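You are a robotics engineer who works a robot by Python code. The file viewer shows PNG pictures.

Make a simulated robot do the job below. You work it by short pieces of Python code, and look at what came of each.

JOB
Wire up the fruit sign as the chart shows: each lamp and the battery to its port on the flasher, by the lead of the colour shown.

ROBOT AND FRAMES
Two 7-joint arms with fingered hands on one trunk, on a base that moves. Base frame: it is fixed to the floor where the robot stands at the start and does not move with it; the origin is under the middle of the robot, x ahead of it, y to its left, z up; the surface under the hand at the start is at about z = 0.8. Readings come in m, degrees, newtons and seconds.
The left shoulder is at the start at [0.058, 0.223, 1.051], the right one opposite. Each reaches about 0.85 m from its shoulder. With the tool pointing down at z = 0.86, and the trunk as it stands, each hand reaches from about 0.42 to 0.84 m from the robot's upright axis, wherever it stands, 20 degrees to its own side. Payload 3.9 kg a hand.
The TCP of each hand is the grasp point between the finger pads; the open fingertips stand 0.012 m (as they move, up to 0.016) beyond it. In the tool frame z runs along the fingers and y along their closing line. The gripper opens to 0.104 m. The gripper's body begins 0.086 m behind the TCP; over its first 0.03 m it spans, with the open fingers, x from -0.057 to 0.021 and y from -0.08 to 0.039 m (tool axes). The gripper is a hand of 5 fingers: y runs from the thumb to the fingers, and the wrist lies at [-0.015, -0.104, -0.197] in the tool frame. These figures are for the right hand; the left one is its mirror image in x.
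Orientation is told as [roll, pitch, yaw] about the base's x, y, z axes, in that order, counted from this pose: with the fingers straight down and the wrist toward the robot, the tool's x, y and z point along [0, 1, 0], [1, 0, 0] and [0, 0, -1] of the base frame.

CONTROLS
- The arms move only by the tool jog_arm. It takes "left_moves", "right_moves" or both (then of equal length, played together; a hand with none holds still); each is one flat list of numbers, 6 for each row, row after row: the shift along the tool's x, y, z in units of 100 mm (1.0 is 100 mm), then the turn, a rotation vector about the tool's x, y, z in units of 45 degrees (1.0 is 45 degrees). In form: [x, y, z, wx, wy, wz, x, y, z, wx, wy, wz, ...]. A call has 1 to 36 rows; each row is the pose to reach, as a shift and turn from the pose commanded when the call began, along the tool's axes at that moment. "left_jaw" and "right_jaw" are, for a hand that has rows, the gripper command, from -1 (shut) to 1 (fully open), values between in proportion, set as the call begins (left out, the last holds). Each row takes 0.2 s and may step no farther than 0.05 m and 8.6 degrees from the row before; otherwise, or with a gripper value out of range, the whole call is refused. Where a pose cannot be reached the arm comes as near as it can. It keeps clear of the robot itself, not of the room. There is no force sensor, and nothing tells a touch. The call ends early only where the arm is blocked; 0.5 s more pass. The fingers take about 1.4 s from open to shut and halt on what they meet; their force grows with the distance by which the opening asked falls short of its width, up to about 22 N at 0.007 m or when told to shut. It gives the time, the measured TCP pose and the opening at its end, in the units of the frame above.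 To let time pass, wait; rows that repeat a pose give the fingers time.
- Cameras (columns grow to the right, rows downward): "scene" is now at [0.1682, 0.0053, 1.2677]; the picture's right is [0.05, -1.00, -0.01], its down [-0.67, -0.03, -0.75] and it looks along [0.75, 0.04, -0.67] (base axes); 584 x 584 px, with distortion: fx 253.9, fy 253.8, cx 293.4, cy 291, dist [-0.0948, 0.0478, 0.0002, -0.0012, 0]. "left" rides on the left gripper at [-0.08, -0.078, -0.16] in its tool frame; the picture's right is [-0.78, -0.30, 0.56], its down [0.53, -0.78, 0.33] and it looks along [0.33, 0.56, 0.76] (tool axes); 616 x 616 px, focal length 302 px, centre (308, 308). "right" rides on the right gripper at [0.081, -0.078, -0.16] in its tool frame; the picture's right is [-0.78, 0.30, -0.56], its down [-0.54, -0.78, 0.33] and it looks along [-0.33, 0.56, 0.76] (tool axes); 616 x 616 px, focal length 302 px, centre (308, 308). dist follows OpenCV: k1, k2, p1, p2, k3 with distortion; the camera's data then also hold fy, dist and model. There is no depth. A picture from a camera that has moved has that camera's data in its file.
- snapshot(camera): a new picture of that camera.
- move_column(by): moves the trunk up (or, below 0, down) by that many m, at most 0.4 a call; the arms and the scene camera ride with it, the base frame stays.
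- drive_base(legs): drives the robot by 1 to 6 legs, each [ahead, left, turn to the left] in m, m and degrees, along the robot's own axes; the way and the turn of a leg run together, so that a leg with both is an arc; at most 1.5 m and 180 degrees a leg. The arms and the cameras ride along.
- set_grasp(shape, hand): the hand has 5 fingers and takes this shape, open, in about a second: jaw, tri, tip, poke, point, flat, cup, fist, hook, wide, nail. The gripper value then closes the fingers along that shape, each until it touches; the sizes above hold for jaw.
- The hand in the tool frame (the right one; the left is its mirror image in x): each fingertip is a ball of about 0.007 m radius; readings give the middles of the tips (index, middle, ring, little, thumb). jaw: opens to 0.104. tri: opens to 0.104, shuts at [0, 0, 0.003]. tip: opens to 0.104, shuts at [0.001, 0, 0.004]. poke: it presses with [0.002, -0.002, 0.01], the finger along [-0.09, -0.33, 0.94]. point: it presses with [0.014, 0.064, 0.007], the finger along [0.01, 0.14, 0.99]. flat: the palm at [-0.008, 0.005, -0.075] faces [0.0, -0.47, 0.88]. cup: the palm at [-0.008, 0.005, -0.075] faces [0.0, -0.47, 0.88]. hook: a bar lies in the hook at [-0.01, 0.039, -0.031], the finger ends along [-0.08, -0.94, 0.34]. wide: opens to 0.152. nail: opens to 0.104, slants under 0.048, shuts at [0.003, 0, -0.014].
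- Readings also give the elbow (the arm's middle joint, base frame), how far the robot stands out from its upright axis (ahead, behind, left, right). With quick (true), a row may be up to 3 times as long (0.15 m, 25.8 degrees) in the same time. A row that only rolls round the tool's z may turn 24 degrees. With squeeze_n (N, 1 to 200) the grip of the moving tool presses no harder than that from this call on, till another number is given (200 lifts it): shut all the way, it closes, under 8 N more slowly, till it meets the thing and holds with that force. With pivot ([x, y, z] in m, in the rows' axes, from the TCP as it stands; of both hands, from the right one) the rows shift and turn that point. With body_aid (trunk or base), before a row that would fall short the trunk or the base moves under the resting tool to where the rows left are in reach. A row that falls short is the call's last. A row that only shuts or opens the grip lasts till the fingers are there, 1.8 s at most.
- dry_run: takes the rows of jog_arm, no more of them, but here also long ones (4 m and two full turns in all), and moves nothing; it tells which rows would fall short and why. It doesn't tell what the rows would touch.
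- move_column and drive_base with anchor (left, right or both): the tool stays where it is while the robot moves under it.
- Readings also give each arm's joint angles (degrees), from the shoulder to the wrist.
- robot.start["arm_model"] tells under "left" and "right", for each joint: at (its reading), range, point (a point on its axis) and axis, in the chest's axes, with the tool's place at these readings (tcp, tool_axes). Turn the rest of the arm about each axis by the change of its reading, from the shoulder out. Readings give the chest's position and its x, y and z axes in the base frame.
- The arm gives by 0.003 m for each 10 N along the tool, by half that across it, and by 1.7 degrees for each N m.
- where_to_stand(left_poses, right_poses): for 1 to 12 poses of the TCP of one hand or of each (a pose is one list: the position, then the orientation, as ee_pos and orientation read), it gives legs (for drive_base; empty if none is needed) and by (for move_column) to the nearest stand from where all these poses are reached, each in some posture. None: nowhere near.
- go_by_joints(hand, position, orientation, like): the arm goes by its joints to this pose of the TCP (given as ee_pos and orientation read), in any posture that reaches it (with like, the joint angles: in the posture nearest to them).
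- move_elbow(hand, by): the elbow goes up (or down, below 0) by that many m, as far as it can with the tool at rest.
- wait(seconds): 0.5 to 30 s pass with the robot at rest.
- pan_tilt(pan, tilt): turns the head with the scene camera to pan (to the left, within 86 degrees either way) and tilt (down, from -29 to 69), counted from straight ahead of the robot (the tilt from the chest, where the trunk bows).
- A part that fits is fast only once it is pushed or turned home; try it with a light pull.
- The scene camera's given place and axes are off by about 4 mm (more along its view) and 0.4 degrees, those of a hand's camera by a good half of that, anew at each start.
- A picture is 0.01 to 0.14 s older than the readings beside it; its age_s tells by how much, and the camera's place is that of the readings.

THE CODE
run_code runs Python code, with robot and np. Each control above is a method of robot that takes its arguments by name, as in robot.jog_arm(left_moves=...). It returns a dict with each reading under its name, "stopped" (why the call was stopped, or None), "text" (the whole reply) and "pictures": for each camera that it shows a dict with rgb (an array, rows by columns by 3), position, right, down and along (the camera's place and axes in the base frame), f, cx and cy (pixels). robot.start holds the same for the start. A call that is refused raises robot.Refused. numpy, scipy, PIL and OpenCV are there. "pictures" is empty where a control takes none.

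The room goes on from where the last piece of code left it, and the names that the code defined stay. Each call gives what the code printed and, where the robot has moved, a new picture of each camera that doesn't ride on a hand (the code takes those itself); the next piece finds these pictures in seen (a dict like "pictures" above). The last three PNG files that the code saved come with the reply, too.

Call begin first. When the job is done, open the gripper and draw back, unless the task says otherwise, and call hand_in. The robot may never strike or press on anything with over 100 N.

Request:
begin()

```text
The code runs in /workdir/runs/start0.
clock: 0.0
left_ee_pos: [0.4848, 0.3036, 1.0987]
left_orientation: [0.0, 0.0, 0.0]
left_opening: 0.1038
left_shape: jaw
left_fingertips: [[-0.0061, 0.0579, 0.0034], [0.0108, 0.0594, 0.0036], [0.0276, 0.0606, 0.0003], [0.0432, 0.0572, -0.0191], [0.0002, -0.0585, 0.0031]]
left_joint angles: [98.2, 51.8, -36.6, 105.2, 71.8, -115.2, 38.4]
left_elbow: [0.2702, 0.4712, 1.0584]
right_ee_pos: [0.4282, -0.0845, 1.1345]
right_orientation: [0.0, 0.1, 0.0]
right_opening: 0.1038
right_shape: jaw
right_fingertips: [[0.0062, 0.0585, 0.0022], [-0.0112, 0.0589, 0.0045], [-0.0273, 0.059, 0.0009], [-0.0429, 0.0578, -0.0185], [0.0001, -0.059, 0.0021]]
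right_joint angles: [135.4, 32.0, -76.2, 107.2, 92.9, -102.9, 75.5]
right_elbow: [0.2861, -0.3806, 1.2249]
trunk travel left (down, up): [-0.175, 0.216]
robot x, y, heading: [-0.0002, 0.0034, 0.1]
stands out: [0.561, 0.424, 0.554, 0.447]
chest position: [0.0203, 0.0023, 1.0566]
chest axes: [[0.9857, -0.0001, -0.1682], [0.0, 1.0, -0.0009], [0.1682, 0.0008, 0.9857]]
head pan, tilt: [2.6, 32.0]
at 0 s; pictures: scene
```

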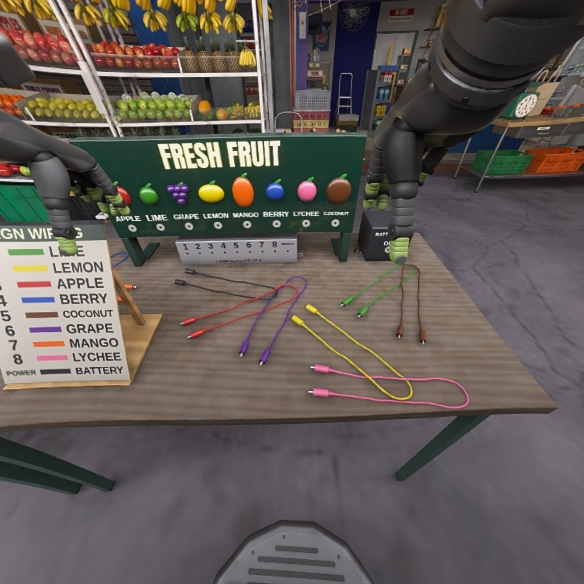

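```python
from PIL import Image
import cv2, time
print(robot.start.keys())
print(robot.start["arm_model"])
s=robot.start["pictures"]["scene"]
print({k:v for k,v in s.items() if k!='rgb'})
def save(rgb,name,scale=1,crop=None):
    im=Image.fromarray(rgb)
    if crop: im=im.crop(crop)
    if scale!=1: im=im.resize((int(im.width*scale),int(im.height*scale)),Image.LANCZOS)
    im.save(name)
save(s['rgb'],'s.png',2)
for c in ('left','right'):
    r=robot.snapshot(camera=c)
    p=r['pictures'][c]
    print({k:v for k,v in p.items() if k!='rgb'})
    save(p['rgb'],c+'.png',1.5)
```

```text
dict_keys(['stopped', 'text', 'clock', 'left_ee_pos', 'left_orientation', 'left_opening', 'left_shape', 'left_fingertips', 'left_joint angles', 'left_elbow', 'right_ee_pos', 'right_orientation', 'right_opening', 'right_shape', 'right_fingertips', 'right_joint angles', 'right_elbow', 'trunk travel left (down, up)', 'robot x, y, heading', 'stands out', 'chest position', 'chest axes', 'head pan, tilt', 'pictures', 'arm_model'])
{'left': {'at': [98.19, 51.76, -36.64, 105.22, 71.78, -115.23, 38.43], 'range': [[-66.0, 170.0], [-23.0, 147.0], [-147.0, 147.0], [2.0, 144.0], [-164.0, 164.0], [-115.0, 115.0], [-172.0, 172.0]], 'point': [[0.0381, 0.1526, 0.0005], [0.0381, 0.2221, 0.0006], [0.0982, 0.2993, 0.0094], [0.2456, 0.4721, 0.0473], [0.2762, 0.4308, 0.1316], [0.3123, 0.3149, 0.2977], [0.3523, 0.315, 0.26]], 'axis': [[0.0001, -1.0, -0.0008], [-0.1441, -0.0009, 0.9896], [-0.6123, -0.7855, -0.0899], [0.7097, -0.496, -0.5002], [-0.1753, 0.5633, -0.8074], [-0.4261, -0.7827, -0.4536], [-0.7281, -0.0009, 0.6855]], 'slides': [False, False, False, False, False, False, False], 'tcp': [0.4485, 0.3002, 0.1209], 'tool_axes': [[0.0001, 1.0, 0.0014], [0.9856, -0.0003, 0.1689], [0.1689, 0.0013, -0.9856]]}, 'right':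 {'at': [135.36, 31.98, -76.18, 107.24, 92.91, -102.88, 75.46], 'range': [[-66.0, 170.0], [-23.0, 147.0], [-147.0, 147.0], [2.0, 144.0], [-164.0, 164.0], [-115.0, 115.0], [-172.0, 172.0]], 'point': [[0.0381, -0.1544, 0.0003], [0.0381, -0.224, 0.0002], [0.0966, -0.2761, 0.0596], [0.2369, -0.3812, 0.2088], [0.2499, -0.2951, 0.2556], [0.251, -0.1011, 0.3239], [0.2911, -0.1011, 0.2862]], 'axis': [[0.0001, -1.0, -0.0008], [0.7127, 0.0007, -0.7014], [0.595, -0.5301, 0.6041], [-0.7809, -0.2033, 0.5907], [0.0055, 0.9433, 0.3319], [0.6636, -0.2517, 0.7045], [0.728, 0.0007, -0.6855]], 'slides': [False, False, False, False, False, False, False], 'tcp': [0.3873, -0.086, 0.1471], 'tool_axes': [[-0.0001, 1.0, 0.0009], [0.9856, -0.0001, 0.1689], [0.1689, 0.0009, -0.9856]]}}
{'position': array([0.1682, 0.0053, 1.2677]), 'right': array([ 0.0455, -0.9989, -0.0069]), 'down': array([-0.665 , -0.0251, -0.7464]), 'along': array([ 0.7454,  0.0385, -0.6655]), 'f': 253.9, 'cx': 293.4, 'cy': 291.0, 'fy': 253.8, 'dist': array([-0.0948,  0.0478,  0.0002, -0.0012,  0.    ]), 'model': 'radial', 'age_s': 0.049}
{'position': array([0.4064, 0.2212, 1.2587]), 'right': array([-0.296 , -0.7774, -0.5548]), 'down': array([-0.778 ,  0.5333, -0.3322]), 'along': array([ 0.5542,  0.3334, -0.7628]), 'f': 301.8, 'cx': 308.0, 'cy': 308.0, 'age_s': 0.027}
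{'position': array([ 0.3514, -0.0023,  1.2948]), 'right': array([ 0.297 , -0.7761,  0.5564]), 'down': array([-0.778 , -0.5345, -0.3302]), 'along': array([ 0.5536, -0.3348, -0.7626]), 'f': 301.8, 'cx': 308.0, 'cy': 308.0, 'age_s': 0.034}
at 0 s; pictures: s.png, left.png, right.png
```

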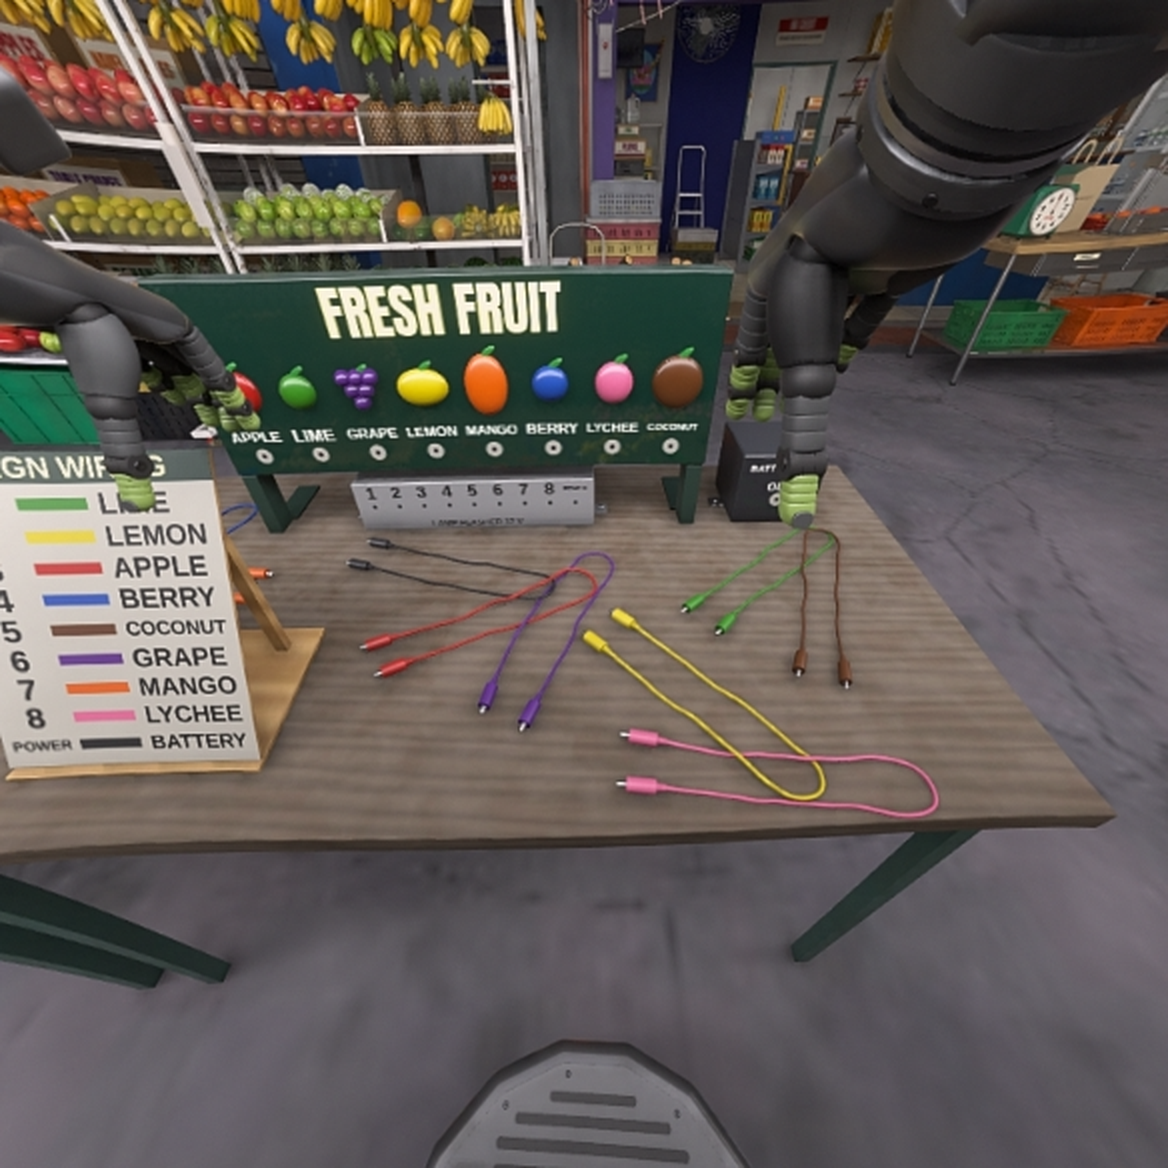

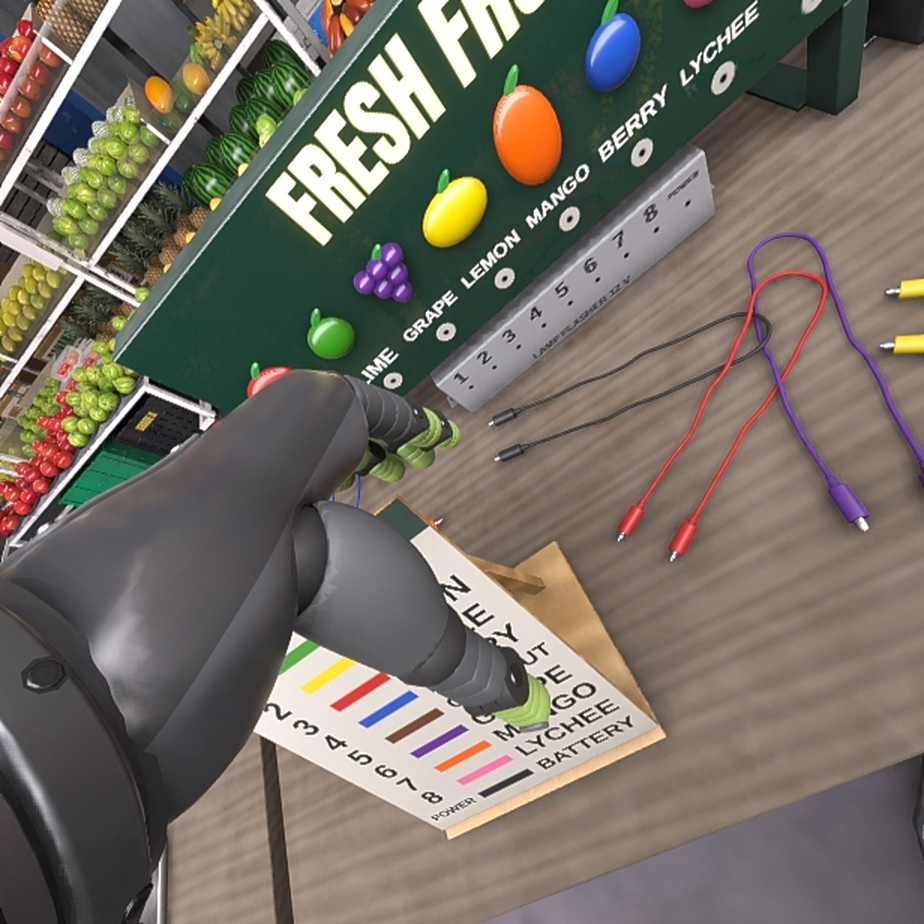

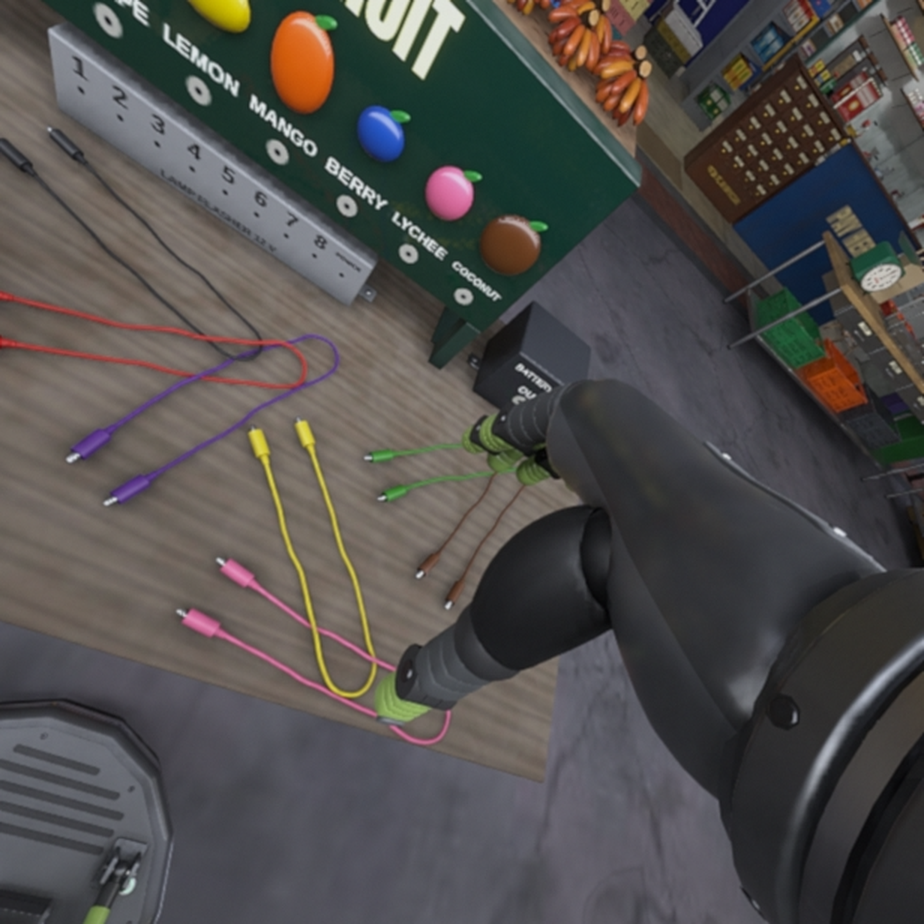

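```python
from scipy.spatial.transform import Rotation as Rot
np.set_printoptions(precision=4,suppress=True,linewidth=150)
R0=np.array([[0,1,0],[1,0,0],[0,0,-1.]]).T
def ori2R(o): return Rot.from_euler('xyz',o,degrees=True).as_matrix()@R0
def R2ori(R): return Rot.from_matrix(R@R0.T).as_euler('xyz',degrees=True)
def ray(p,u,v):
    if 'dist' in p:
        K=np.array([[p['f'],0,p['cx']],[0,p['fy'],p['cy']],[0,0,1]])
        x,y=cv2.undistortPointsIter(np.array([[[u,v]]],float),K,np.array(p['dist']),None,None,(3,100,1e-9))[0,0]
    else: x,y=(u-p['cx'])/p['f'],(v-p['cy'])/p['f']
    d=np.array(p['right'])*x+np.array(p['down'])*y+np.array(p['along'])
    return np.array(p['position']),d/np.linalg.norm(d)
def proj(p,X):
    X=np.atleast_2d(X)-p['position']
    c=np.c_[X@p['right'],X@p['down'],X@p['along']]
    x=c[:,0]/c[:,2];y=c[:,1]/c[:,2]
    if 'dist' in p:
        k1,k2,p1,p2,k3=p['dist'];r2=x*x+y*y;k=1+k1*r2+k2*r2*r2+k3*r2**3
        x,y=x*k+2*p1*x*y+p2*(r2+2*x*x),y*k+p1*(r2+2*y*y)+2*p2*x*y
    o=np.c_[x*p['f']+p['cx'],y*p.get('fy',p['f'])+p['cy']]
    return o[0] if len(o)==1 else o
def onz(p,u,v,z):
    o,d=ray(p,u,v);return o+d*(z-o[2])/d[2]
def tri(obs):
    A=np.zeros((3,3));b=np.zeros(3)
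    for p,u,v in obs:
        o,d=ray(p,u,v);M=np.eye(3)-np.outer(d,d);A+=M;b+=M@o
    X=np.linalg.solve(A,b)
    return X,[np.round(proj(p,X)-[u,v],1) for p,u,v in obs]
def snap(c):
    r=robot.snapshot(camera=c);global last;last=r
    return r['pictures'][c]
S0=snap('scene');L0=snap('left');Rr0=snap('right')
pts={'lemon':((436,451),(504,279),(198,90)),'mango':((494,449),(569,218),(277,152)),'berry':((553,447),(642,152),(346,206)),'lychee':((611,446),(723,77),(408,254)),
'p1':((374,507),(470,394),(80,89)),'p8':((549,504),(655,230),(314,258)),'pw':((576,502),(688,203),(342,274)),
'purpletip':((483,711),(866,527),(69,459)),'yeltip':((612,607),(888,292),(298,421))}
for k,(a,b,c) in pts.items():
    print(k,*tri([(S0,a[0]/2-.25,a[1]/2-.25),(L0,b[0]/1.5,b[1]/1.5),(Rr0,c[0]/1.5,c[1]/1.5)]))
```

```text
lemon [0.795  0.2423 0.9429] [array([1.1, 0.5]), array([0.5, 0.7]), array([-1.3, -3.3])]
mango [0.7982 0.1612 0.9453] [array([1.1, 0.3]), array([1. , 1.7]), array([-0.7, -3.5])]
berry [0.8016 0.0812 0.9471] [array([0.7, 0.5]), array([1.3, 1.6]), array([ 0. , -3.1])]
lychee [0.8069 0.0019 0.9477] [array([0.8, 0.3]), array([1.5, 2.4]), array([ 0.2, -3. ])]
p1 [0.7871 0.3547 0.8514] [array([0.9, 1.4]), array([-0.3, -2.4]), array([-4.2, -3. ])]
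p8 [0.8037 0.0902 0.8546] [array([1.3, 0.1]), array([1.1, 2.3]), array([-0.5, -3.1])]
pw [0.8056 0.0521 0.8577] [array([0.6, 0.1]), array([0.5, 1.1]), array([-0.2, -1.5])]
purpletip [0.465  0.1281 0.8226] [array([ 1. , -0.7]), array([-1. ,  1.5]), array([-0.7,  0.3])]
yeltip [ 0.6157 -0.0028  0.8258] [array([0.4, 0.9]), array([2.3, 0.8]), array([ 0.4, -2.9])]
at 0 s; pictures: none, as the robot has not moved
```

```python
def st(r,h):
    print(h,'pos',r[h+'_ee_pos'],'ori',r[h+'_orientation'],'open',r[h+'_opening'],'q',r[h+'_joint angles'],'stop',r['stopped'])
ims=[]
for shape in ('tip','nail','tri'):
    r=robot.set_grasp(shape=shape,hand='right')
    print(shape,r['right_opening'],r['right_fingertips'])
    for j in (-0.4,-0.68):
        r=robot.jog_arm(right_moves=[0]*6,right_jaw=j)
        print('  ',j,r['right_opening'],r['right_fingertips'])
    a=snap('right')['rgb'];b=snap('scene')['rgb'];c=snap('left')['rgb']
    im=np.zeros((616,616+584,3),np.uint8);im[:,:616]=a;im[:584,616:]=b
    save(im,shape+'.png',1.2)
print(r['text'])
```

```text
tip 0.1034 [[0.0001, 0.0583, 0.0026], [-0.0089, -0.0038, -0.0417], [-0.0247, -0.008, -0.0497], [-0.0354, -0.0091, -0.0557], [0.0001, -0.059, 0.0021]]
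   -0.4 0.0327 [[0.0009, 0.0225, 0.0045], [-0.0085, -0.0031, -0.0475], [-0.0249, -0.0068, -0.0555], [-0.0361, -0.0082, -0.0609], [0.0, -0.0226, 0.0031]]
   -0.68 0.0126 [[0.0011, 0.012, 0.0043], [-0.0086, -0.0035, -0.0489], [-0.0246, -0.0072, -0.0552], [-0.0362, -0.0086, -0.0628], [0.0001, -0.0149, 0.0026]]
nail 0.0959 [[0.0, 0.0558, 0.0026], [-0.0081, -0.0033, -0.0476], [-0.0257, -0.0072, -0.0553], [-0.0357, -0.0077, -0.0625], [-0.0002, -0.0585, 0.0022]]
   -0.4 0.031 [[0.0016, 0.0223, -0.0138], [-0.0081, -0.0033, -0.0476], [-0.0257, -0.0072, -0.0553], [-0.0357, -0.0077, -0.0625], [0.002, -0.024, -0.0156]]
   -0.68 0.0157 [[0.0031, 0.0146, -0.014], [-0.0092, -0.0037, -0.0479], [-0.0253, -0.0069, -0.0553], [-0.0357, -0.0077, -0.0625], [0.0019, -0.0154, -0.0147]]
tri 0.0976 [[0.0087, 0.0552, 0.0036], [-0.0093, 0.0532, 0.0056], [-0.025, -0.0068, -0.0549], [-0.0371, -0.0078, -0.0606], [0.001, -0.0569, 0.0027]]
   -0.4 0.0308 [[0.0082, 0.0232, 0.004], [-0.0091, 0.0231, 0.0038], [-0.0254, -0.0064, -0.0561], [-0.0375, -0.0078, -0.062], [-0.0002, -0.0249, 0.0031]]
   -0.68 0.0156 [[0.0082, 0.0149, 0.0045], [-0.0086, 0.0138, 0.0038], [-0.0254, -0.0064, -0.0561], [-0.0361, -0.0077, -0.0622], [-0.0001, -0.0139, 0.0034]]
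clock: 13.8
left_ee_pos: [0.485, 0.3035, 1.0983]
left_orientation: [-0.1, 0.0, 0.0]
left_opening: 0.1038
left_shape: jaw
left_fingertips: [[-0.0061, 0.0579, 0.0034], [0.0108, 0.0594, 0.0036], [0.0276, 0.0606, 0.0003], [0.0432, 0.0572, -0.0191], [0.0002, -0.0585, 0.0031]]
left_joint angles: [98.1, 51.8, -36.6, 105.2, 71.8, -115.2, 38.4]
left_elbow: [0.2714, 0.4705, 1.0624]
right_ee_pos: [0.4274, -0.0849, 1.1366]
right_orientation: [-0.1, 0.1, 0.0]
right_opening: 0.0156
right_shape: tri
right_fingertips: [[0.0082, 0.0149, 0.0045], [-0.0086, 0.0138, 0.0038], [-0.0254, -0.0064, -0.0561], [-0.0361, -0.0077, -0.0622], [-0.0001, -0.0139, 0.0034]]
right_joint angles: [135.5, 32.1, -76.1, 107.2, 93.1, -103.1, 75.3]
right_elbow: [0.2916, -0.3819, 1.2245]
right joints allow a turn about the tool's z of: [110.0, -150.0]
trunk travel left (down, up): [-0.175, 0.216]
robot x, y, heading: [-0.0002, 0.0034, 0.1]
stands out: [0.561, 0.424, 0.554, 0.448]
chest position: [0.0203, 0.0023, 1.0566]
chest axes: [[0.9858, -0.0001, -0.1682], [0.0, 1.0, -0.0009], [0.1682, 0.0008, 0.9857]]
head pan, tilt: [2.6, 32.0]
at 14 s; pictures: scene, tip.png, nail.png, tri.png
```

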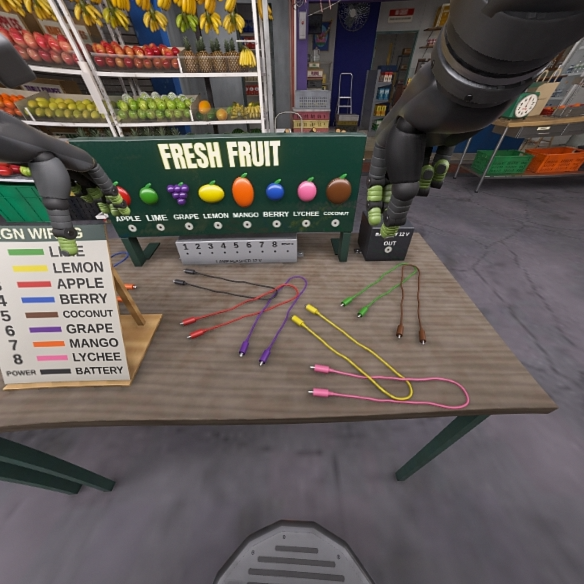

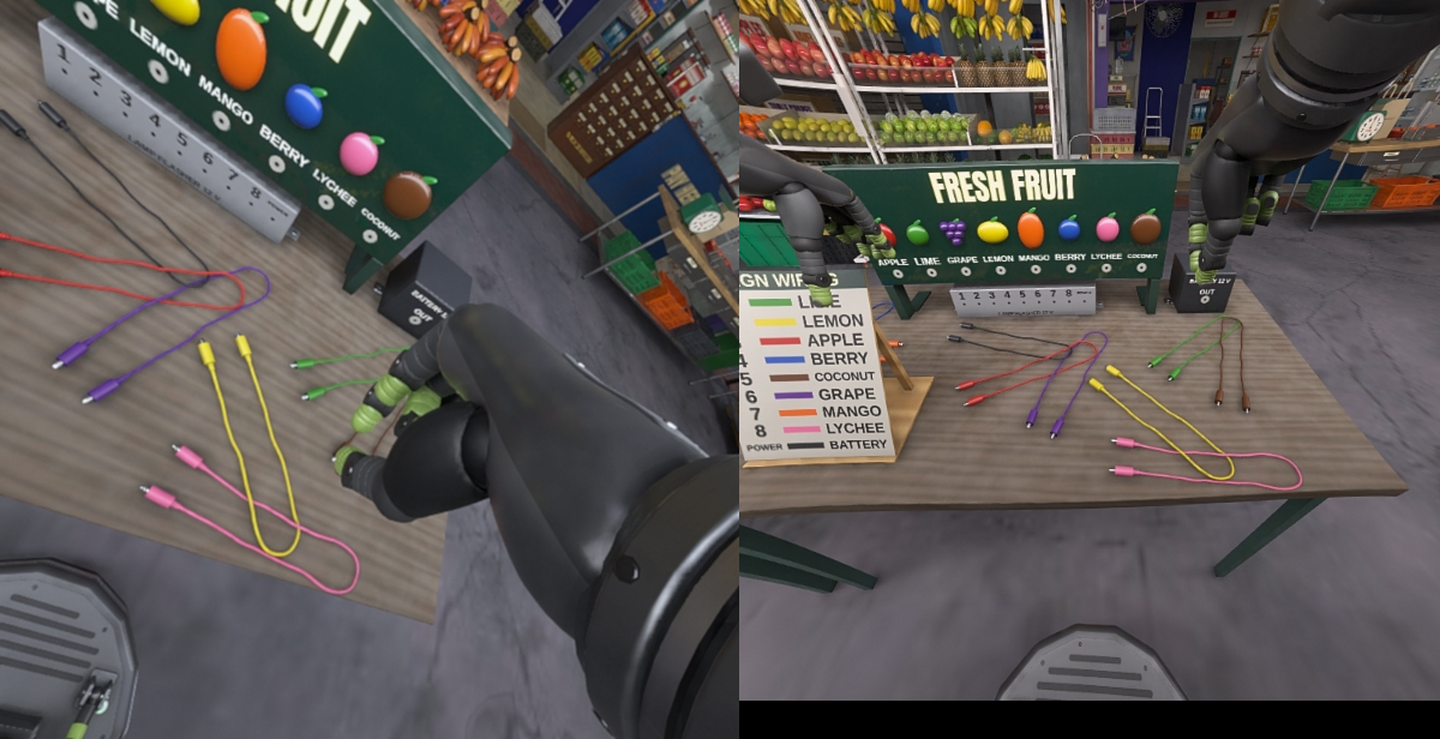

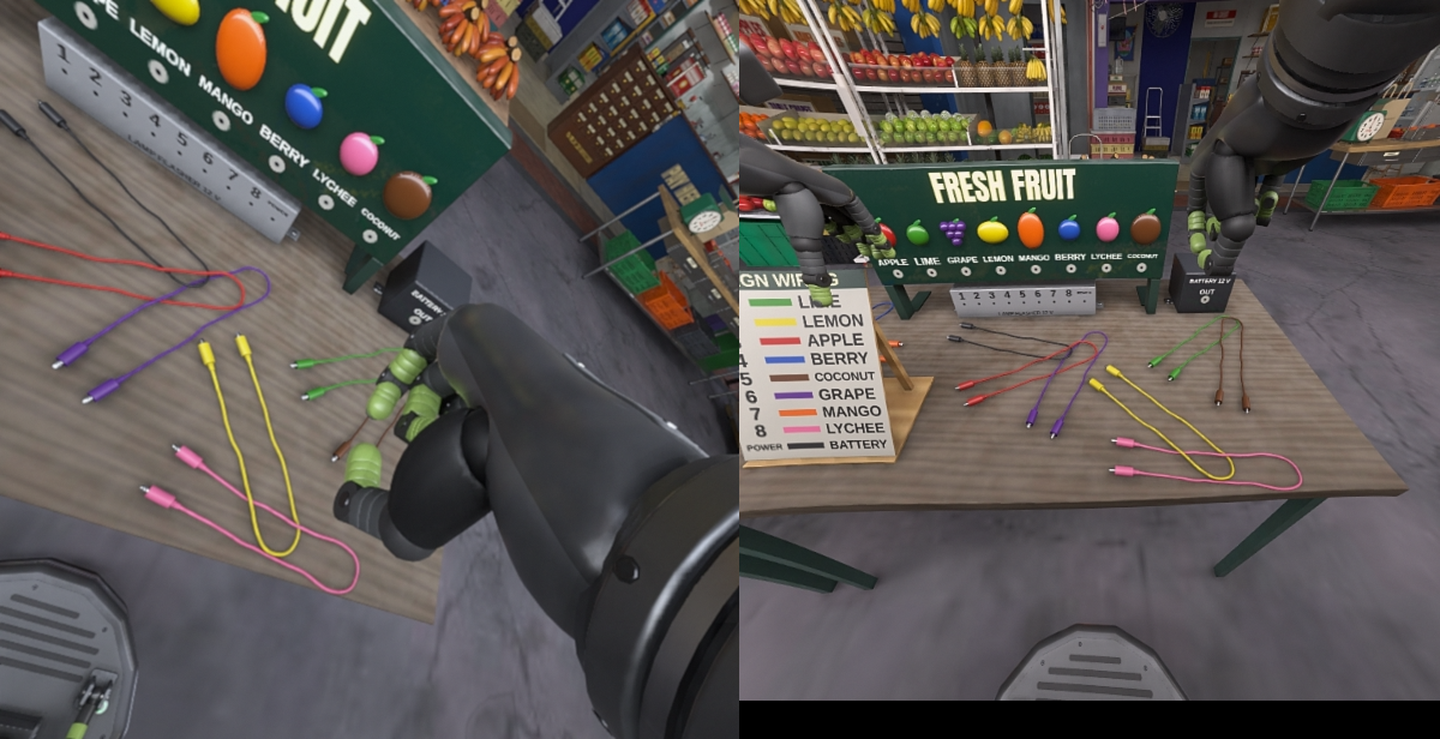

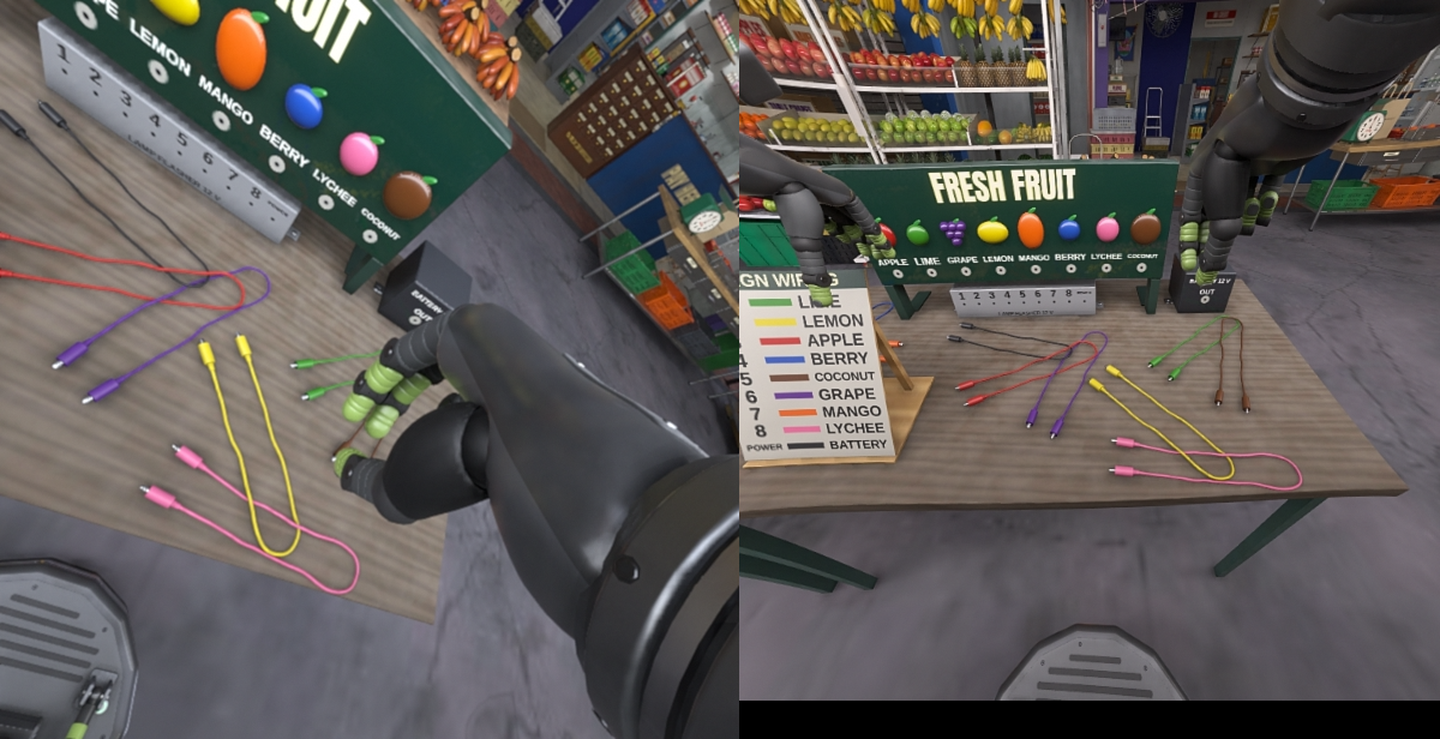

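```python
AM=robot.start['arm_model']
def fk(h,q,full=False):
    m=AM[h];T=np.eye(4);pts=[];axs=[]
    for i in range(7):
        a=np.array(m['axis'][i]);a=a/np.linalg.norm(a);p=np.array(m['point'][i])
        pts.append(T[:3,:3]@p+T[:3,3]);axs.append(T[:3,:3]@a)
        Ri=Rot.from_rotvec(a*np.radians(q[i]-m['at'][i])).as_matrix()
        Ti=np.eye(4);Ti[:3,:3]=Ri;Ti[:3,3]=p-Ri@p;T=T@Ti
    P=T[:3,:3]@np.array(m['tcp'])+T[:3,3];R=T[:3,:3]@np.array(m['tool_axes']).T
    return (P,R,np.array(pts),np.array(axs)) if full else (P,R)
def chest(r): return np.array(r['chest position']),np.array(r['chest axes']).T
def pose(h,r=None):
    r=r or last
    return np.array(r[h+'_ee_pos']),ori2R(r[h+'_orientation'])
def refresh():
    global last;last=robot.snapshot(camera='scene');return last
CMD={}
def sync(h=None):
    for k in ([h] if h else ['left','right']): CMD[k]=pose(k)
def path_rows(P0,Ra,wps,step=0.03,astep=7.0):
    rows=[];P,R=P0,Ra
    for (P1,R1) in wps:
        P1=np.array(P1,float);rv=Rot.from_matrix(R.T@R1).as_rotvec()
        n=max(1,int(np.ceil(np.linalg.norm(P1-P)/step-1e-6)),int(np.ceil(np.degrees(np.linalg.norm(rv))/astep-1e-6)))
        for i in range(1,n+1):
            rows.append((P+(P1-P)*i/n,R@Rot.from_rotvec(rv*i/n).as_matrix()))
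        P,R=P1,R1
    return rows
def enc(P0,Ra,rows):
    o=[]
    for P,R in rows:
        o+=list(Ra.T@(P-P0)/0.1)+list(np.degrees(Rot.from_matrix(Ra.T@R).as_rotvec())/45)
    return [float(x) for x in o]
def go(h,wps,jaw=None,step=0.03,astep=7.0,fresh=True,quiet=False,**kw):
    """wps list of (P,R). fresh: take measured pose as the commanded one"""
    global last
    if fresh: sync(h)
    P0,Ra=CMD[h];rows=path_rows(P0,Ra,wps,step,astep)
    while rows:
        part,rows=rows[:20],rows[20:]
        a={h+'_moves':enc(*CMD[h],part)}
        if jaw is not None: a[h+'_jaw']=jaw
        last=robot.jog_arm(**a,**kw);CMD[h]=part[-1]
        if last['stopped']:
            print('STOPPED',last['stopped']);sync(h);return False
    P,R=pose(h);e=P-CMD[h][0];ea=np.degrees(np.linalg.norm(Rot.from_matrix(CMD[h][1].T@R).as_rotvec()))
    if not quiet: print(h,'at',P,'err mm',np.round(e*1000,1),'deg %.1f'%ea,'open',last[h+'_opening'],'q',last[h+'_joint angles'])
    return True
def dry(h,wps):
    P0,Ra=pose(h);rows=path_rows(P0,Ra,wps,0.08,20)
    r=robot.dry_run(**{h+'_moves':enc(P0,Ra,rows)});return r['text']
last=robot.set_grasp(shape='tip',hand='right')
last=robot.set_grasp(shape='tip',hand='left')
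for h in ('left','right'):
    c,C=chest(last);P,R=fk(h,last[h+'_joint angles']);print(c+C@P,R2ori(C@R),last[h+'_ee_pos'])
P,R=pose('left')
print(dry('left',[(P+[0.1,0.25,0.1],R)]))
print(dry('left',[(np.array([0.6,0.55,1.15]),ori2R([0,0,20]))]))
last=robot.pan_tilt(pan=40,tilt=30)
print(last.keys())
save(snap('scene')['rgb'],'s.png',2)
```

```text
[0.4829 0.3027 1.0991] [-0.0099  0.0933  0.0635] [0.4849, 0.3035, 1.0984]
[ 0.426  -0.085   1.1376] [-0.0997  0.019  -0.0277] [0.4274, -0.0849, 1.1366]
left hand would fall short: row 4 (row 4: the arm is stretched; short by 0.014 m and 0.0 degrees; the last pose is in reach with the trunk moved by 0.05 m; with body_aid the robot looks for a place from which the rows are in reach)
left fingertips at the last pose, as now bent (base frame): [[0.641, 0.551, 1.198], [0.579, 0.56, 1.244], [0.576, 0.576, 1.252], [0.575, 0.587, 1.258], [0.523, 0.551, 1.198]]
every row is in reach
left fingertips at the last pose, as now bent (base frame): [[0.653, 0.567, 1.15], [0.592, 0.554, 1.199], [0.583, 0.568, 1.205], [0.578, 0.578, 1.21], [0.542, 0.527, 1.15]]
dict_keys(['stopped', 'text', 'clock', 'left_ee_pos', 'left_orientation', 'left_opening', 'left_shape', 'left_fingertips', 'left_joint angles', 'left_elbow', 'right_ee_pos', 'right_orientation', 'right_opening', 'right_shape', 'right_fingertips', 'right_joint angles', 'right_elbow', 'trunk travel left (down, up)', 'robot x, y, heading', 'stands out', 'chest position', 'chest axes', 'head pan, tilt', 'pictures'])
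at 18 s; pictures: scene, s.png
```

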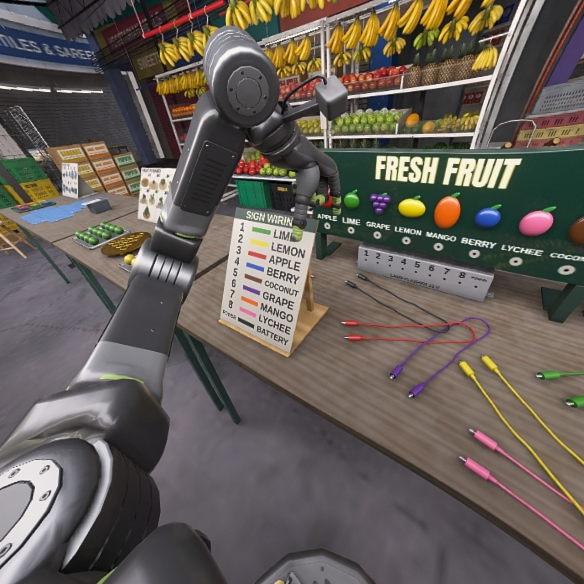

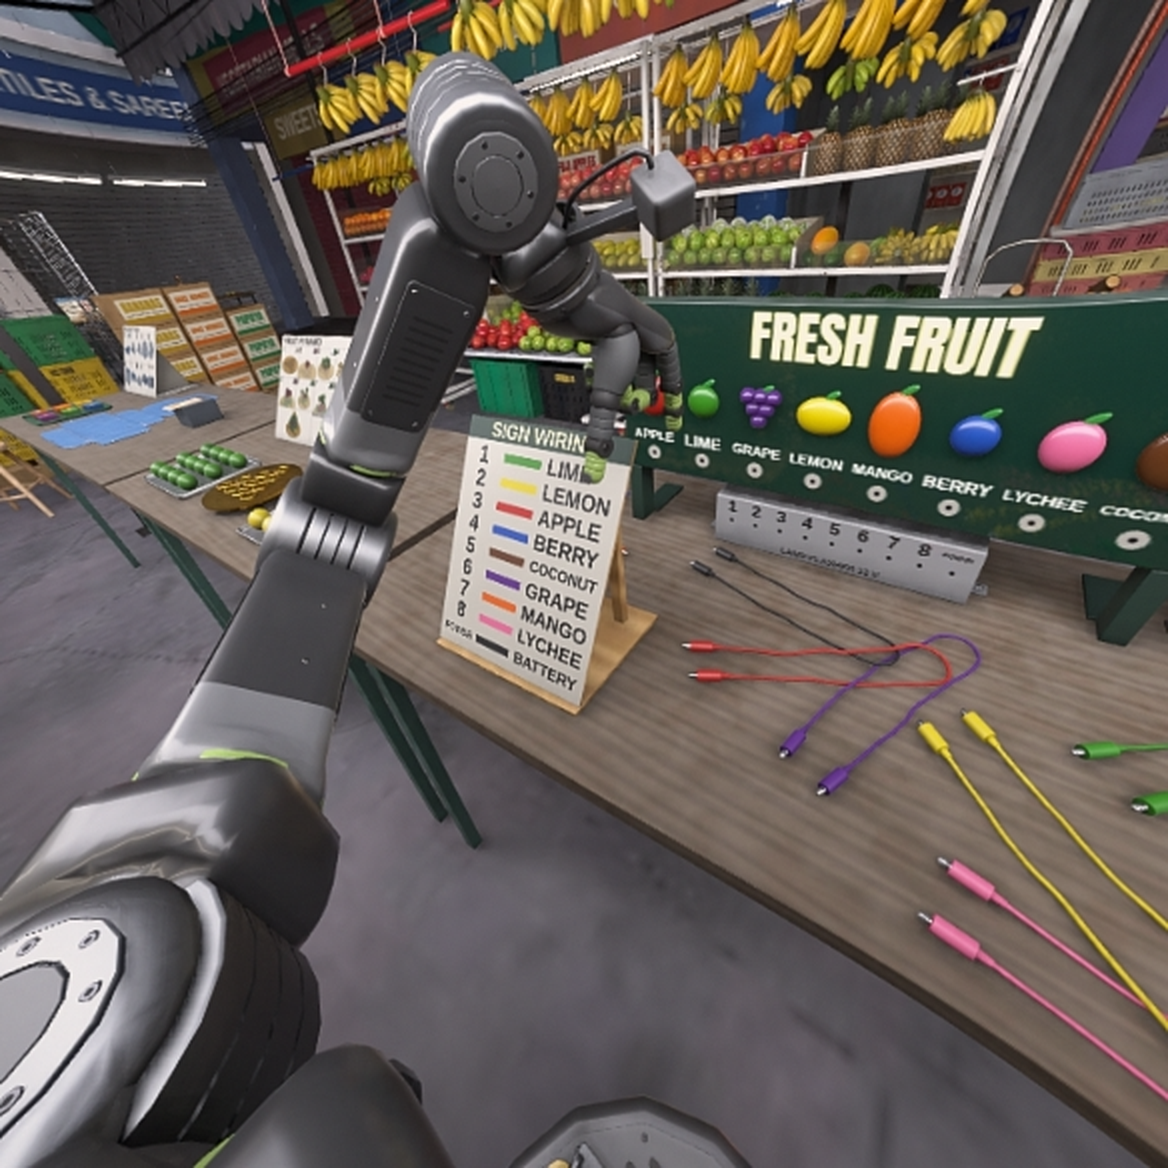

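```python
S1=snap('scene')
def T3(*obs):
    return tri([(p,(u+.5)/s-.5,(v+.5)/s-.5) for p,s,u,v in obs])
print('chart base fr',T3((S0,2,262,770),(L0,1.5,665,737),(S1,2,578,713)))
print('chart base br',T3((S0,2,324,628),(L0,1.5,556,542),(S1,2,657,615)))
print('chart base fl',T3((S0,2,6,778),(L0,1.5,448,838),(S1,2,437,641)))
print('chart top r',T3((S0,2,210,446),(L0,1.5,396,497)))
print('sign top r',T3((S0,2,731,268),(Rr0,1.5,641,178)))
print('sign top l',T3((S0,2,139,283),(L0,1.5,113,358)))
print('table fr',T3((S0,2,1116,816),(Rr0,1.5,545,781)))
print('flasher br',T3((S0,2,592,524),(Rr0,1.5,349,305),(L0,1.5,714,219)))
print('flasher tr',T3((S0,2,594,477),(Rr0,1.5,375,264),(L0,1.5,704,152)))
print('flasher bl',T3((S0,2,363,527),(Rr0,1.5,59,109),(L0,1.5,470,411)))
print('flasher tl',T3((S0,2,351,483),(Rr0,1.5,48,29),(L0,1.5,437,380)))
print('leg',T3((S0,2,679,522),(Rr0,1.5,430,359),(L0,1.5,807,102)))
print('leg2',T3((S0,2,694,522),(Rr0,1.5,441,369),(L0,1.5,838,113)))
```

```text
chart base fr (array([0.3875, 0.3341, 0.818 ]), [array([ 0.3, -0.4]), array([-0.4,  0.7]), array([0. , 0.2])])
chart base br (array([0.5698, 0.3474, 0.8237]), [array([0.7, 0. ]), array([-0.9,  1.9]), array([ 0.7, -0.3])])
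chart base fl (array([0.3693, 0.5693, 0.8193]), [array([1.4, 0.2]), array([-1.6,  2.1]), array([ 0.7, -0. ])])
chart top r (array([0.5416, 0.345 , 1.0802]), [array([ 0.5, -0.1]), array([-0.4,  0.9])])
sign top r (array([ 0.786 , -0.1181,  1.1695]), [array([-0.6,  0.3]), array([1. , 0.4])])
sign top l (array([0.7676, 0.5274, 1.1611]), [array([ 0.7, -0.2]), array([-0.1,  1.2])])
table fr (array([ 0.3847, -0.4764,  0.7988]), [array([-0.3,  0. ]), array([0.2, 0.1])])
flasher br (array([0.8098, 0.0282, 0.8141]), [array([0.7, 0.5]), array([-1.2, -1.1]), array([ 0.1, -0.8])])
flasher tr (array([0.8115, 0.0261, 0.8965]), [array([0.5, 0.2]), array([-0.7, -0.7]), array([ 0. , -0.2])])
flasher bl (array([0.7852, 0.3769, 0.8174]), [array([2.4, 0.8]), array([-3.8, -6.4]), array([0.7, 1.3])])
flasher tl (array([0.781 , 0.3707, 0.9002]), [array([1.7, 0.3]), array([-2. , -5.3]), array([0.8, 2.2])])
leg (array([ 0.8579, -0.1118,  0.7953]), [array([ 0.6, -1.3]), array([ 3.1, -4.9]), array([ 4.4, 10.5])])
leg2 (array([ 0.8462, -0.1323,  0.7919]), [array([-0.3,  1.7]), array([ 0.4, -2.2]), array([ 2.2, -2.4])])
at 20 s; pictures: none, as the robot has not moved
```

```python
last=robot.move_column(by=0.15)
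print(last['text'])
P,R=pose('left')
tgt=[(np.array([0.60,0.62,1.22]),ori2R([0,0,0]))]
print(dry('left',tgt))
```

```text
clock: 24.4
left_ee_pos: [0.4866, 0.3028, 1.248]
left_orientation: [-0.1, -0.1, -0.1]
left_opening: 0.0977
left_shape: tip
left_fingertips: [[-0.0004, 0.0579, 0.0026], [0.009, -0.004, -0.0471], [0.0251, -0.0081, -0.0543], [0.0368, -0.0078, -0.0613], [0.0005, -0.06, 0.002]]
left_joint angles: [84.9, 45.0, -32.3, 98.4, 61.9, -115.0, 31.7]
left_elbow: [0.2524, 0.446, 1.2027]
right_ee_pos: [0.4284, -0.0851, 1.2857]
right_orientation: [0.1, 0.0, 0.1]
right_opening: 0.0987
right_shape: tip
right_fingertips: [[-0.0006, 0.0585, 0.0018], [-0.0093, -0.0038, -0.0464], [-0.0254, -0.0064, -0.0561], [-0.0361, -0.0077, -0.0622], [-0.0002, -0.0603, 0.001]]
right_joint angles: [108.7, 25.9, -58.5, 102.1, 76.3, -114.9, 68.3]
right_elbow: [0.3018, -0.3532, 1.3105]
trunk travel left (down, up): [-0.325, 0.066]
robot x, y, heading: [-0.0002, 0.0034, 0.1]
stands out: [0.552, 0.351, 0.529, 0.423]
chest position: [-0.0216, 0.0009, 1.2117]
chest axes: [[0.9998, 0.0, -0.019], [0.0, 1.0, -0.0009], [0.019, 0.0009, 0.9998]]
head pan, tilt: [39.9, 30.0]
left hand would fall short: row 5 (row 5: the arm is stretched; short by 0.039 m and 0.0 degrees; no clear posture reaches the last pose from here; it does with the base 0.071 m ahead and 0.071 to the left; it does with the tool turned by [21.0, -21.0, 0.0] degrees about the base axes; with body_aid the robot looks for a place from which the rows are in reach)
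left fingertips at the last pose, as now bent (base frame): [[0.654, 0.619, 1.22], [0.592, 0.627, 1.269], [0.588, 0.643, 1.277], [0.588, 0.655, 1.283], [0.536, 0.618, 1.22]]
at 25 s; pictures: scene
```

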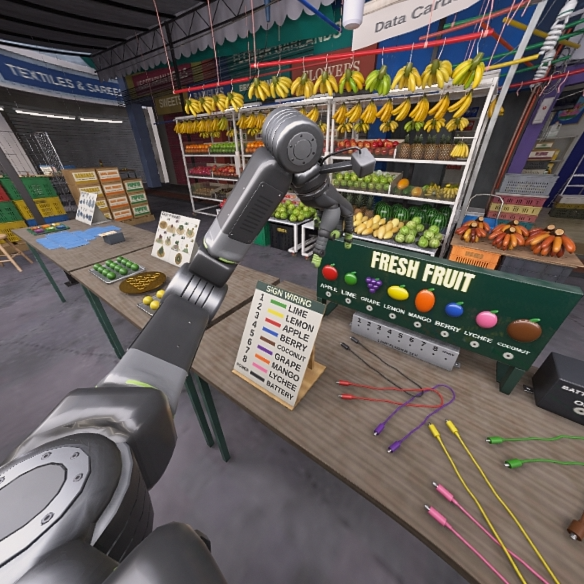

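```python
tgt=[(np.array([0.56,0.50,1.22]),ori2R([0,0,70]))]
t=dry('left',tgt);print(t)
if t.startswith('every'):
    go('left',tgt)
    L1=snap('left');save(L1['rgb'],'left.png',1.7)
```

```text
every row is in reach
left fingertips at the last pose, as now bent (base frame): [[0.576, 0.553, 1.22], [0.547, 0.498, 1.269], [0.53, 0.499, 1.277], [0.519, 0.503, 1.283], [0.536, 0.442, 1.22]]
left at [0.5576 0.4969 1.2197] err mm [-2.4 -3.1 -0.3] deg 0.4 open 0.0977 q [99.6, 45.4, -62.2, 61.1, 37.5, -112.3, 64.5]
at 30 s; pictures: scene, left.png
```

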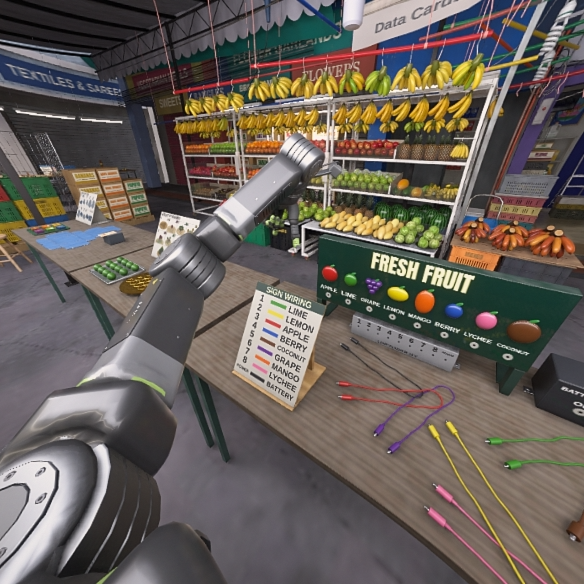

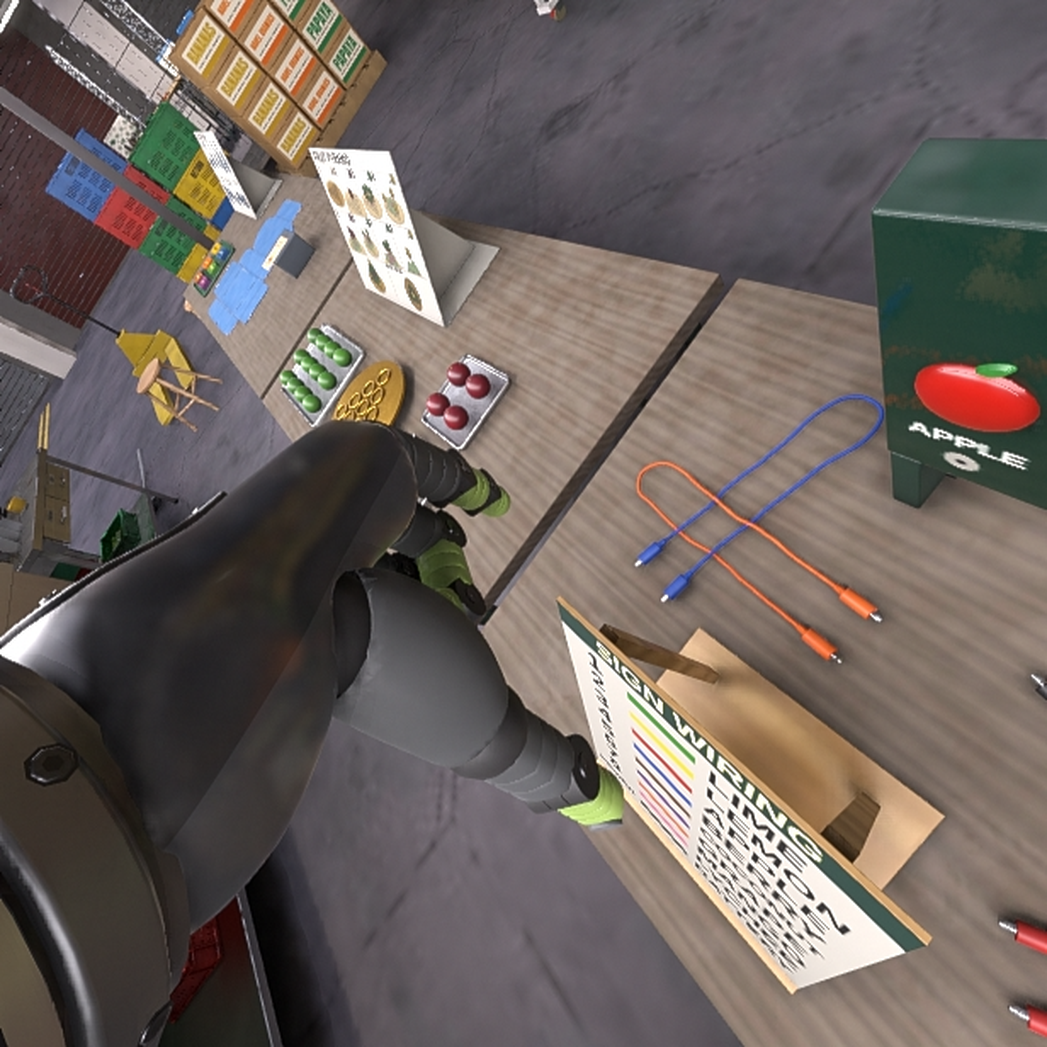

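```python
def Z(p,s,u,v,z=0.822): return onz(p,(u+.5)/s-.5,(v+.5)/s-.5,z)
for n,uv in dict(or1tip=(880,619),or1b=(842,594),or2tip=(840,661),or2b=(805,633),bl1tip=(637,566),bl1b=(660,545),bl2tip=(664,600),bl2b=(688,577),blbend=(870,398),orbend=(645,468),chartbl=(699,629),chartbr=(944,817),leg=(918,507)).items():
    print(n,Z(L1,1.7,*uv))
print('chart top l',Z(L1,1.7,559,598,1.08),Z(L1,1.7,930,940,1.08))
print('sign top',Z(L1,1.7,873,212,1.165),Z(L1,1.7,922,139,1.165))
for n,uv in dict(k1t=(366,541),k1b=(389,544),k2t=(346,563),k2b=(369,566),r1t=(360,648),r1b=(389,639),r2t=(375,675),r2b=(406,664),v1t=(482,713),v1b=(494,683),v2t=(521,731),v2b=(538,699),y1t=(612,607),y1b=(634,624),y2t=(583,630),y2b=(605,649),p1t=(620,734),p1b=(658,739),p2t=(616,784),p2b=(657,786),g1t=(681,611),g1b=(702,597),g2t=(715,634),g2b=(733,618),n1t=(798,676),n1b=(802,650),n2t=(847,688),n2b=(843,659)).items():
    print(n,Z(S0,2,*uv))
last=robot.pan_tilt(pan=0,tilt=45)
tgt=[(np.array([0.42,-0.05,0.95]),ori2R([0,0,0]))]
t=dry('right',tgt);print(t)
```

```text
or1tip [0.6826 0.4698 0.822 ]
or1b [0.6819 0.5059 0.822 ]
or2tip [0.6313 0.4694 0.822 ]
or2b [0.632  0.5059 0.822 ]
bl1tip [0.5733 0.6859 0.822 ]
bl1b [0.6098 0.6812 0.822 ]
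bl2tip [0.5649 0.6327 0.822 ]
bl2b [0.6019 0.6296 0.822 ]
blbend [0.8614 0.6114 0.822 ]
orbend [0.6731 0.7674 0.822 ]
chartbl [0.567  0.5822 0.822 ]
chartbr [0.5857 0.3484 0.822 ]
leg [0.7857 0.5097 0.822 ]
chart top l [0.5369 0.5805 1.08  ] [0.5554 0.3472 1.08  ]
sign top [0.7821 0.5339 1.165 ] [0.8193 0.5391 1.165 ]
k1t [0.7476 0.3637 0.822 ]
k1b [0.7414 0.326  0.822 ]
k2t [0.696  0.3735 0.822 ]
k2b [0.6906 0.3374 0.822 ]
r1t [0.5418 0.2926 0.822 ]
r1b [0.5575 0.2624 0.822 ]
r2t [0.5037 0.2604 0.822 ]
r2b [0.521 0.23  0.822]
v1t [0.4609 0.1305 0.822 ]
v1b [0.4996 0.1249 0.822 ]
v2t [0.4418 0.0872 0.822 ]
v2b [0.481  0.0746 0.822 ]
y1t [ 0.6225 -0.0019  0.822 ]
y1b [ 0.5942 -0.0288  0.822 ]
y2t [0.582  0.0323 0.822 ]
y2b [0.5532 0.0055 0.822 ]
p1t [ 0.4425 -0.0117  0.822 ]
p1b [ 0.4382 -0.0492  0.822 ]
p2t [ 0.3897 -0.0081  0.822 ]
p2b [ 0.389  -0.0458  0.822 ]
g1t [ 0.6186 -0.0878  0.822 ]
g1b [ 0.6451 -0.1171  0.822 ]
g2t [ 0.5812 -0.1249  0.822 ]
g2b [ 0.6087 -0.151   0.822 ]
n1t [ 0.5209 -0.2091  0.822 ]
n1b [ 0.5591 -0.2237  0.822 ]
n2t [ 0.5057 -0.2595  0.822 ]
n2b [ 0.5468 -0.2683  0.822 ]
every row is in reach
right fingertips at the last pose, as now bent (base frame): [[0.479, -0.05, 0.948], [0.416, -0.06, 0.997], [0.413, -0.076, 1.006], [0.412, -0.087, 1.012], [0.36, -0.051, 0.949]]
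at 34 s; pictures: scene
```

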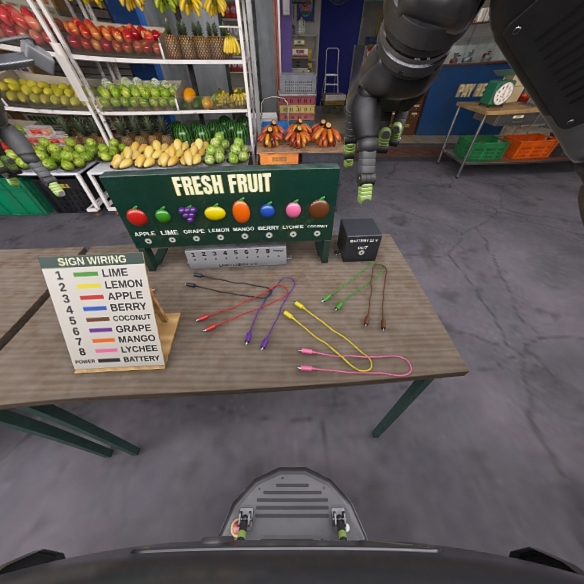

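```python
def graspR(h,adir,t,roll=0):
    """tool frame for plug axis adir (horizontal or any), tilt t, index side toward the pin, roll about the plug axis"""
    a=np.array(adir,float);a/=np.linalg.norm(a)
    up=np.array([0,0,1.])-a*a[2];up/=np.linalg.norm(up)
    up=Rot.from_rotvec(a*np.radians(roll)).apply(up)
    c,s=np.cos(np.radians(t)),np.sin(np.radians(t))
    z=a*s-up*c;x=a*c+up*s
    if h=='left': x=-x
    return np.c_[x,np.cross(z,x),z]
def yawv(d): return np.array([np.cos(np.radians(d)),np.sin(np.radians(d)),0])
tgt=[(np.array([0.42,-0.08,1.0]),graspR('right',yawv(90),15)),(np.array([0.42,-0.08,0.90]),graspR('right',yawv(90),30))]
t=dry('right',tgt);print(t)
if t.startswith('every'):
    go('right',tgt,jaw=-0.4)
    R1=snap('right');save(R1['rgb'],'right.png',1.7)
    S2=snap('scene');save(S2['rgb'],'s.png',4,(250,200,500,450))
```

```text
every row is in reach
right fingertips at the last pose, as now bent (base frame): [[0.479, -0.079, 0.898], [0.416, -0.112, 0.936], [0.413, -0.13, 0.936], [0.412, -0.143, 0.936], [0.36, -0.08, 0.899]]
right at [ 0.4189 -0.0811  0.899 ] err mm [-1.1 -1.1 -1. ] deg 0.3 open 0.03 q [59.7, 52.7, -83.8, 123.7, 29.5, -51.0, 95.3]
at 41 s; pictures: scene, right.png, s.png
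```

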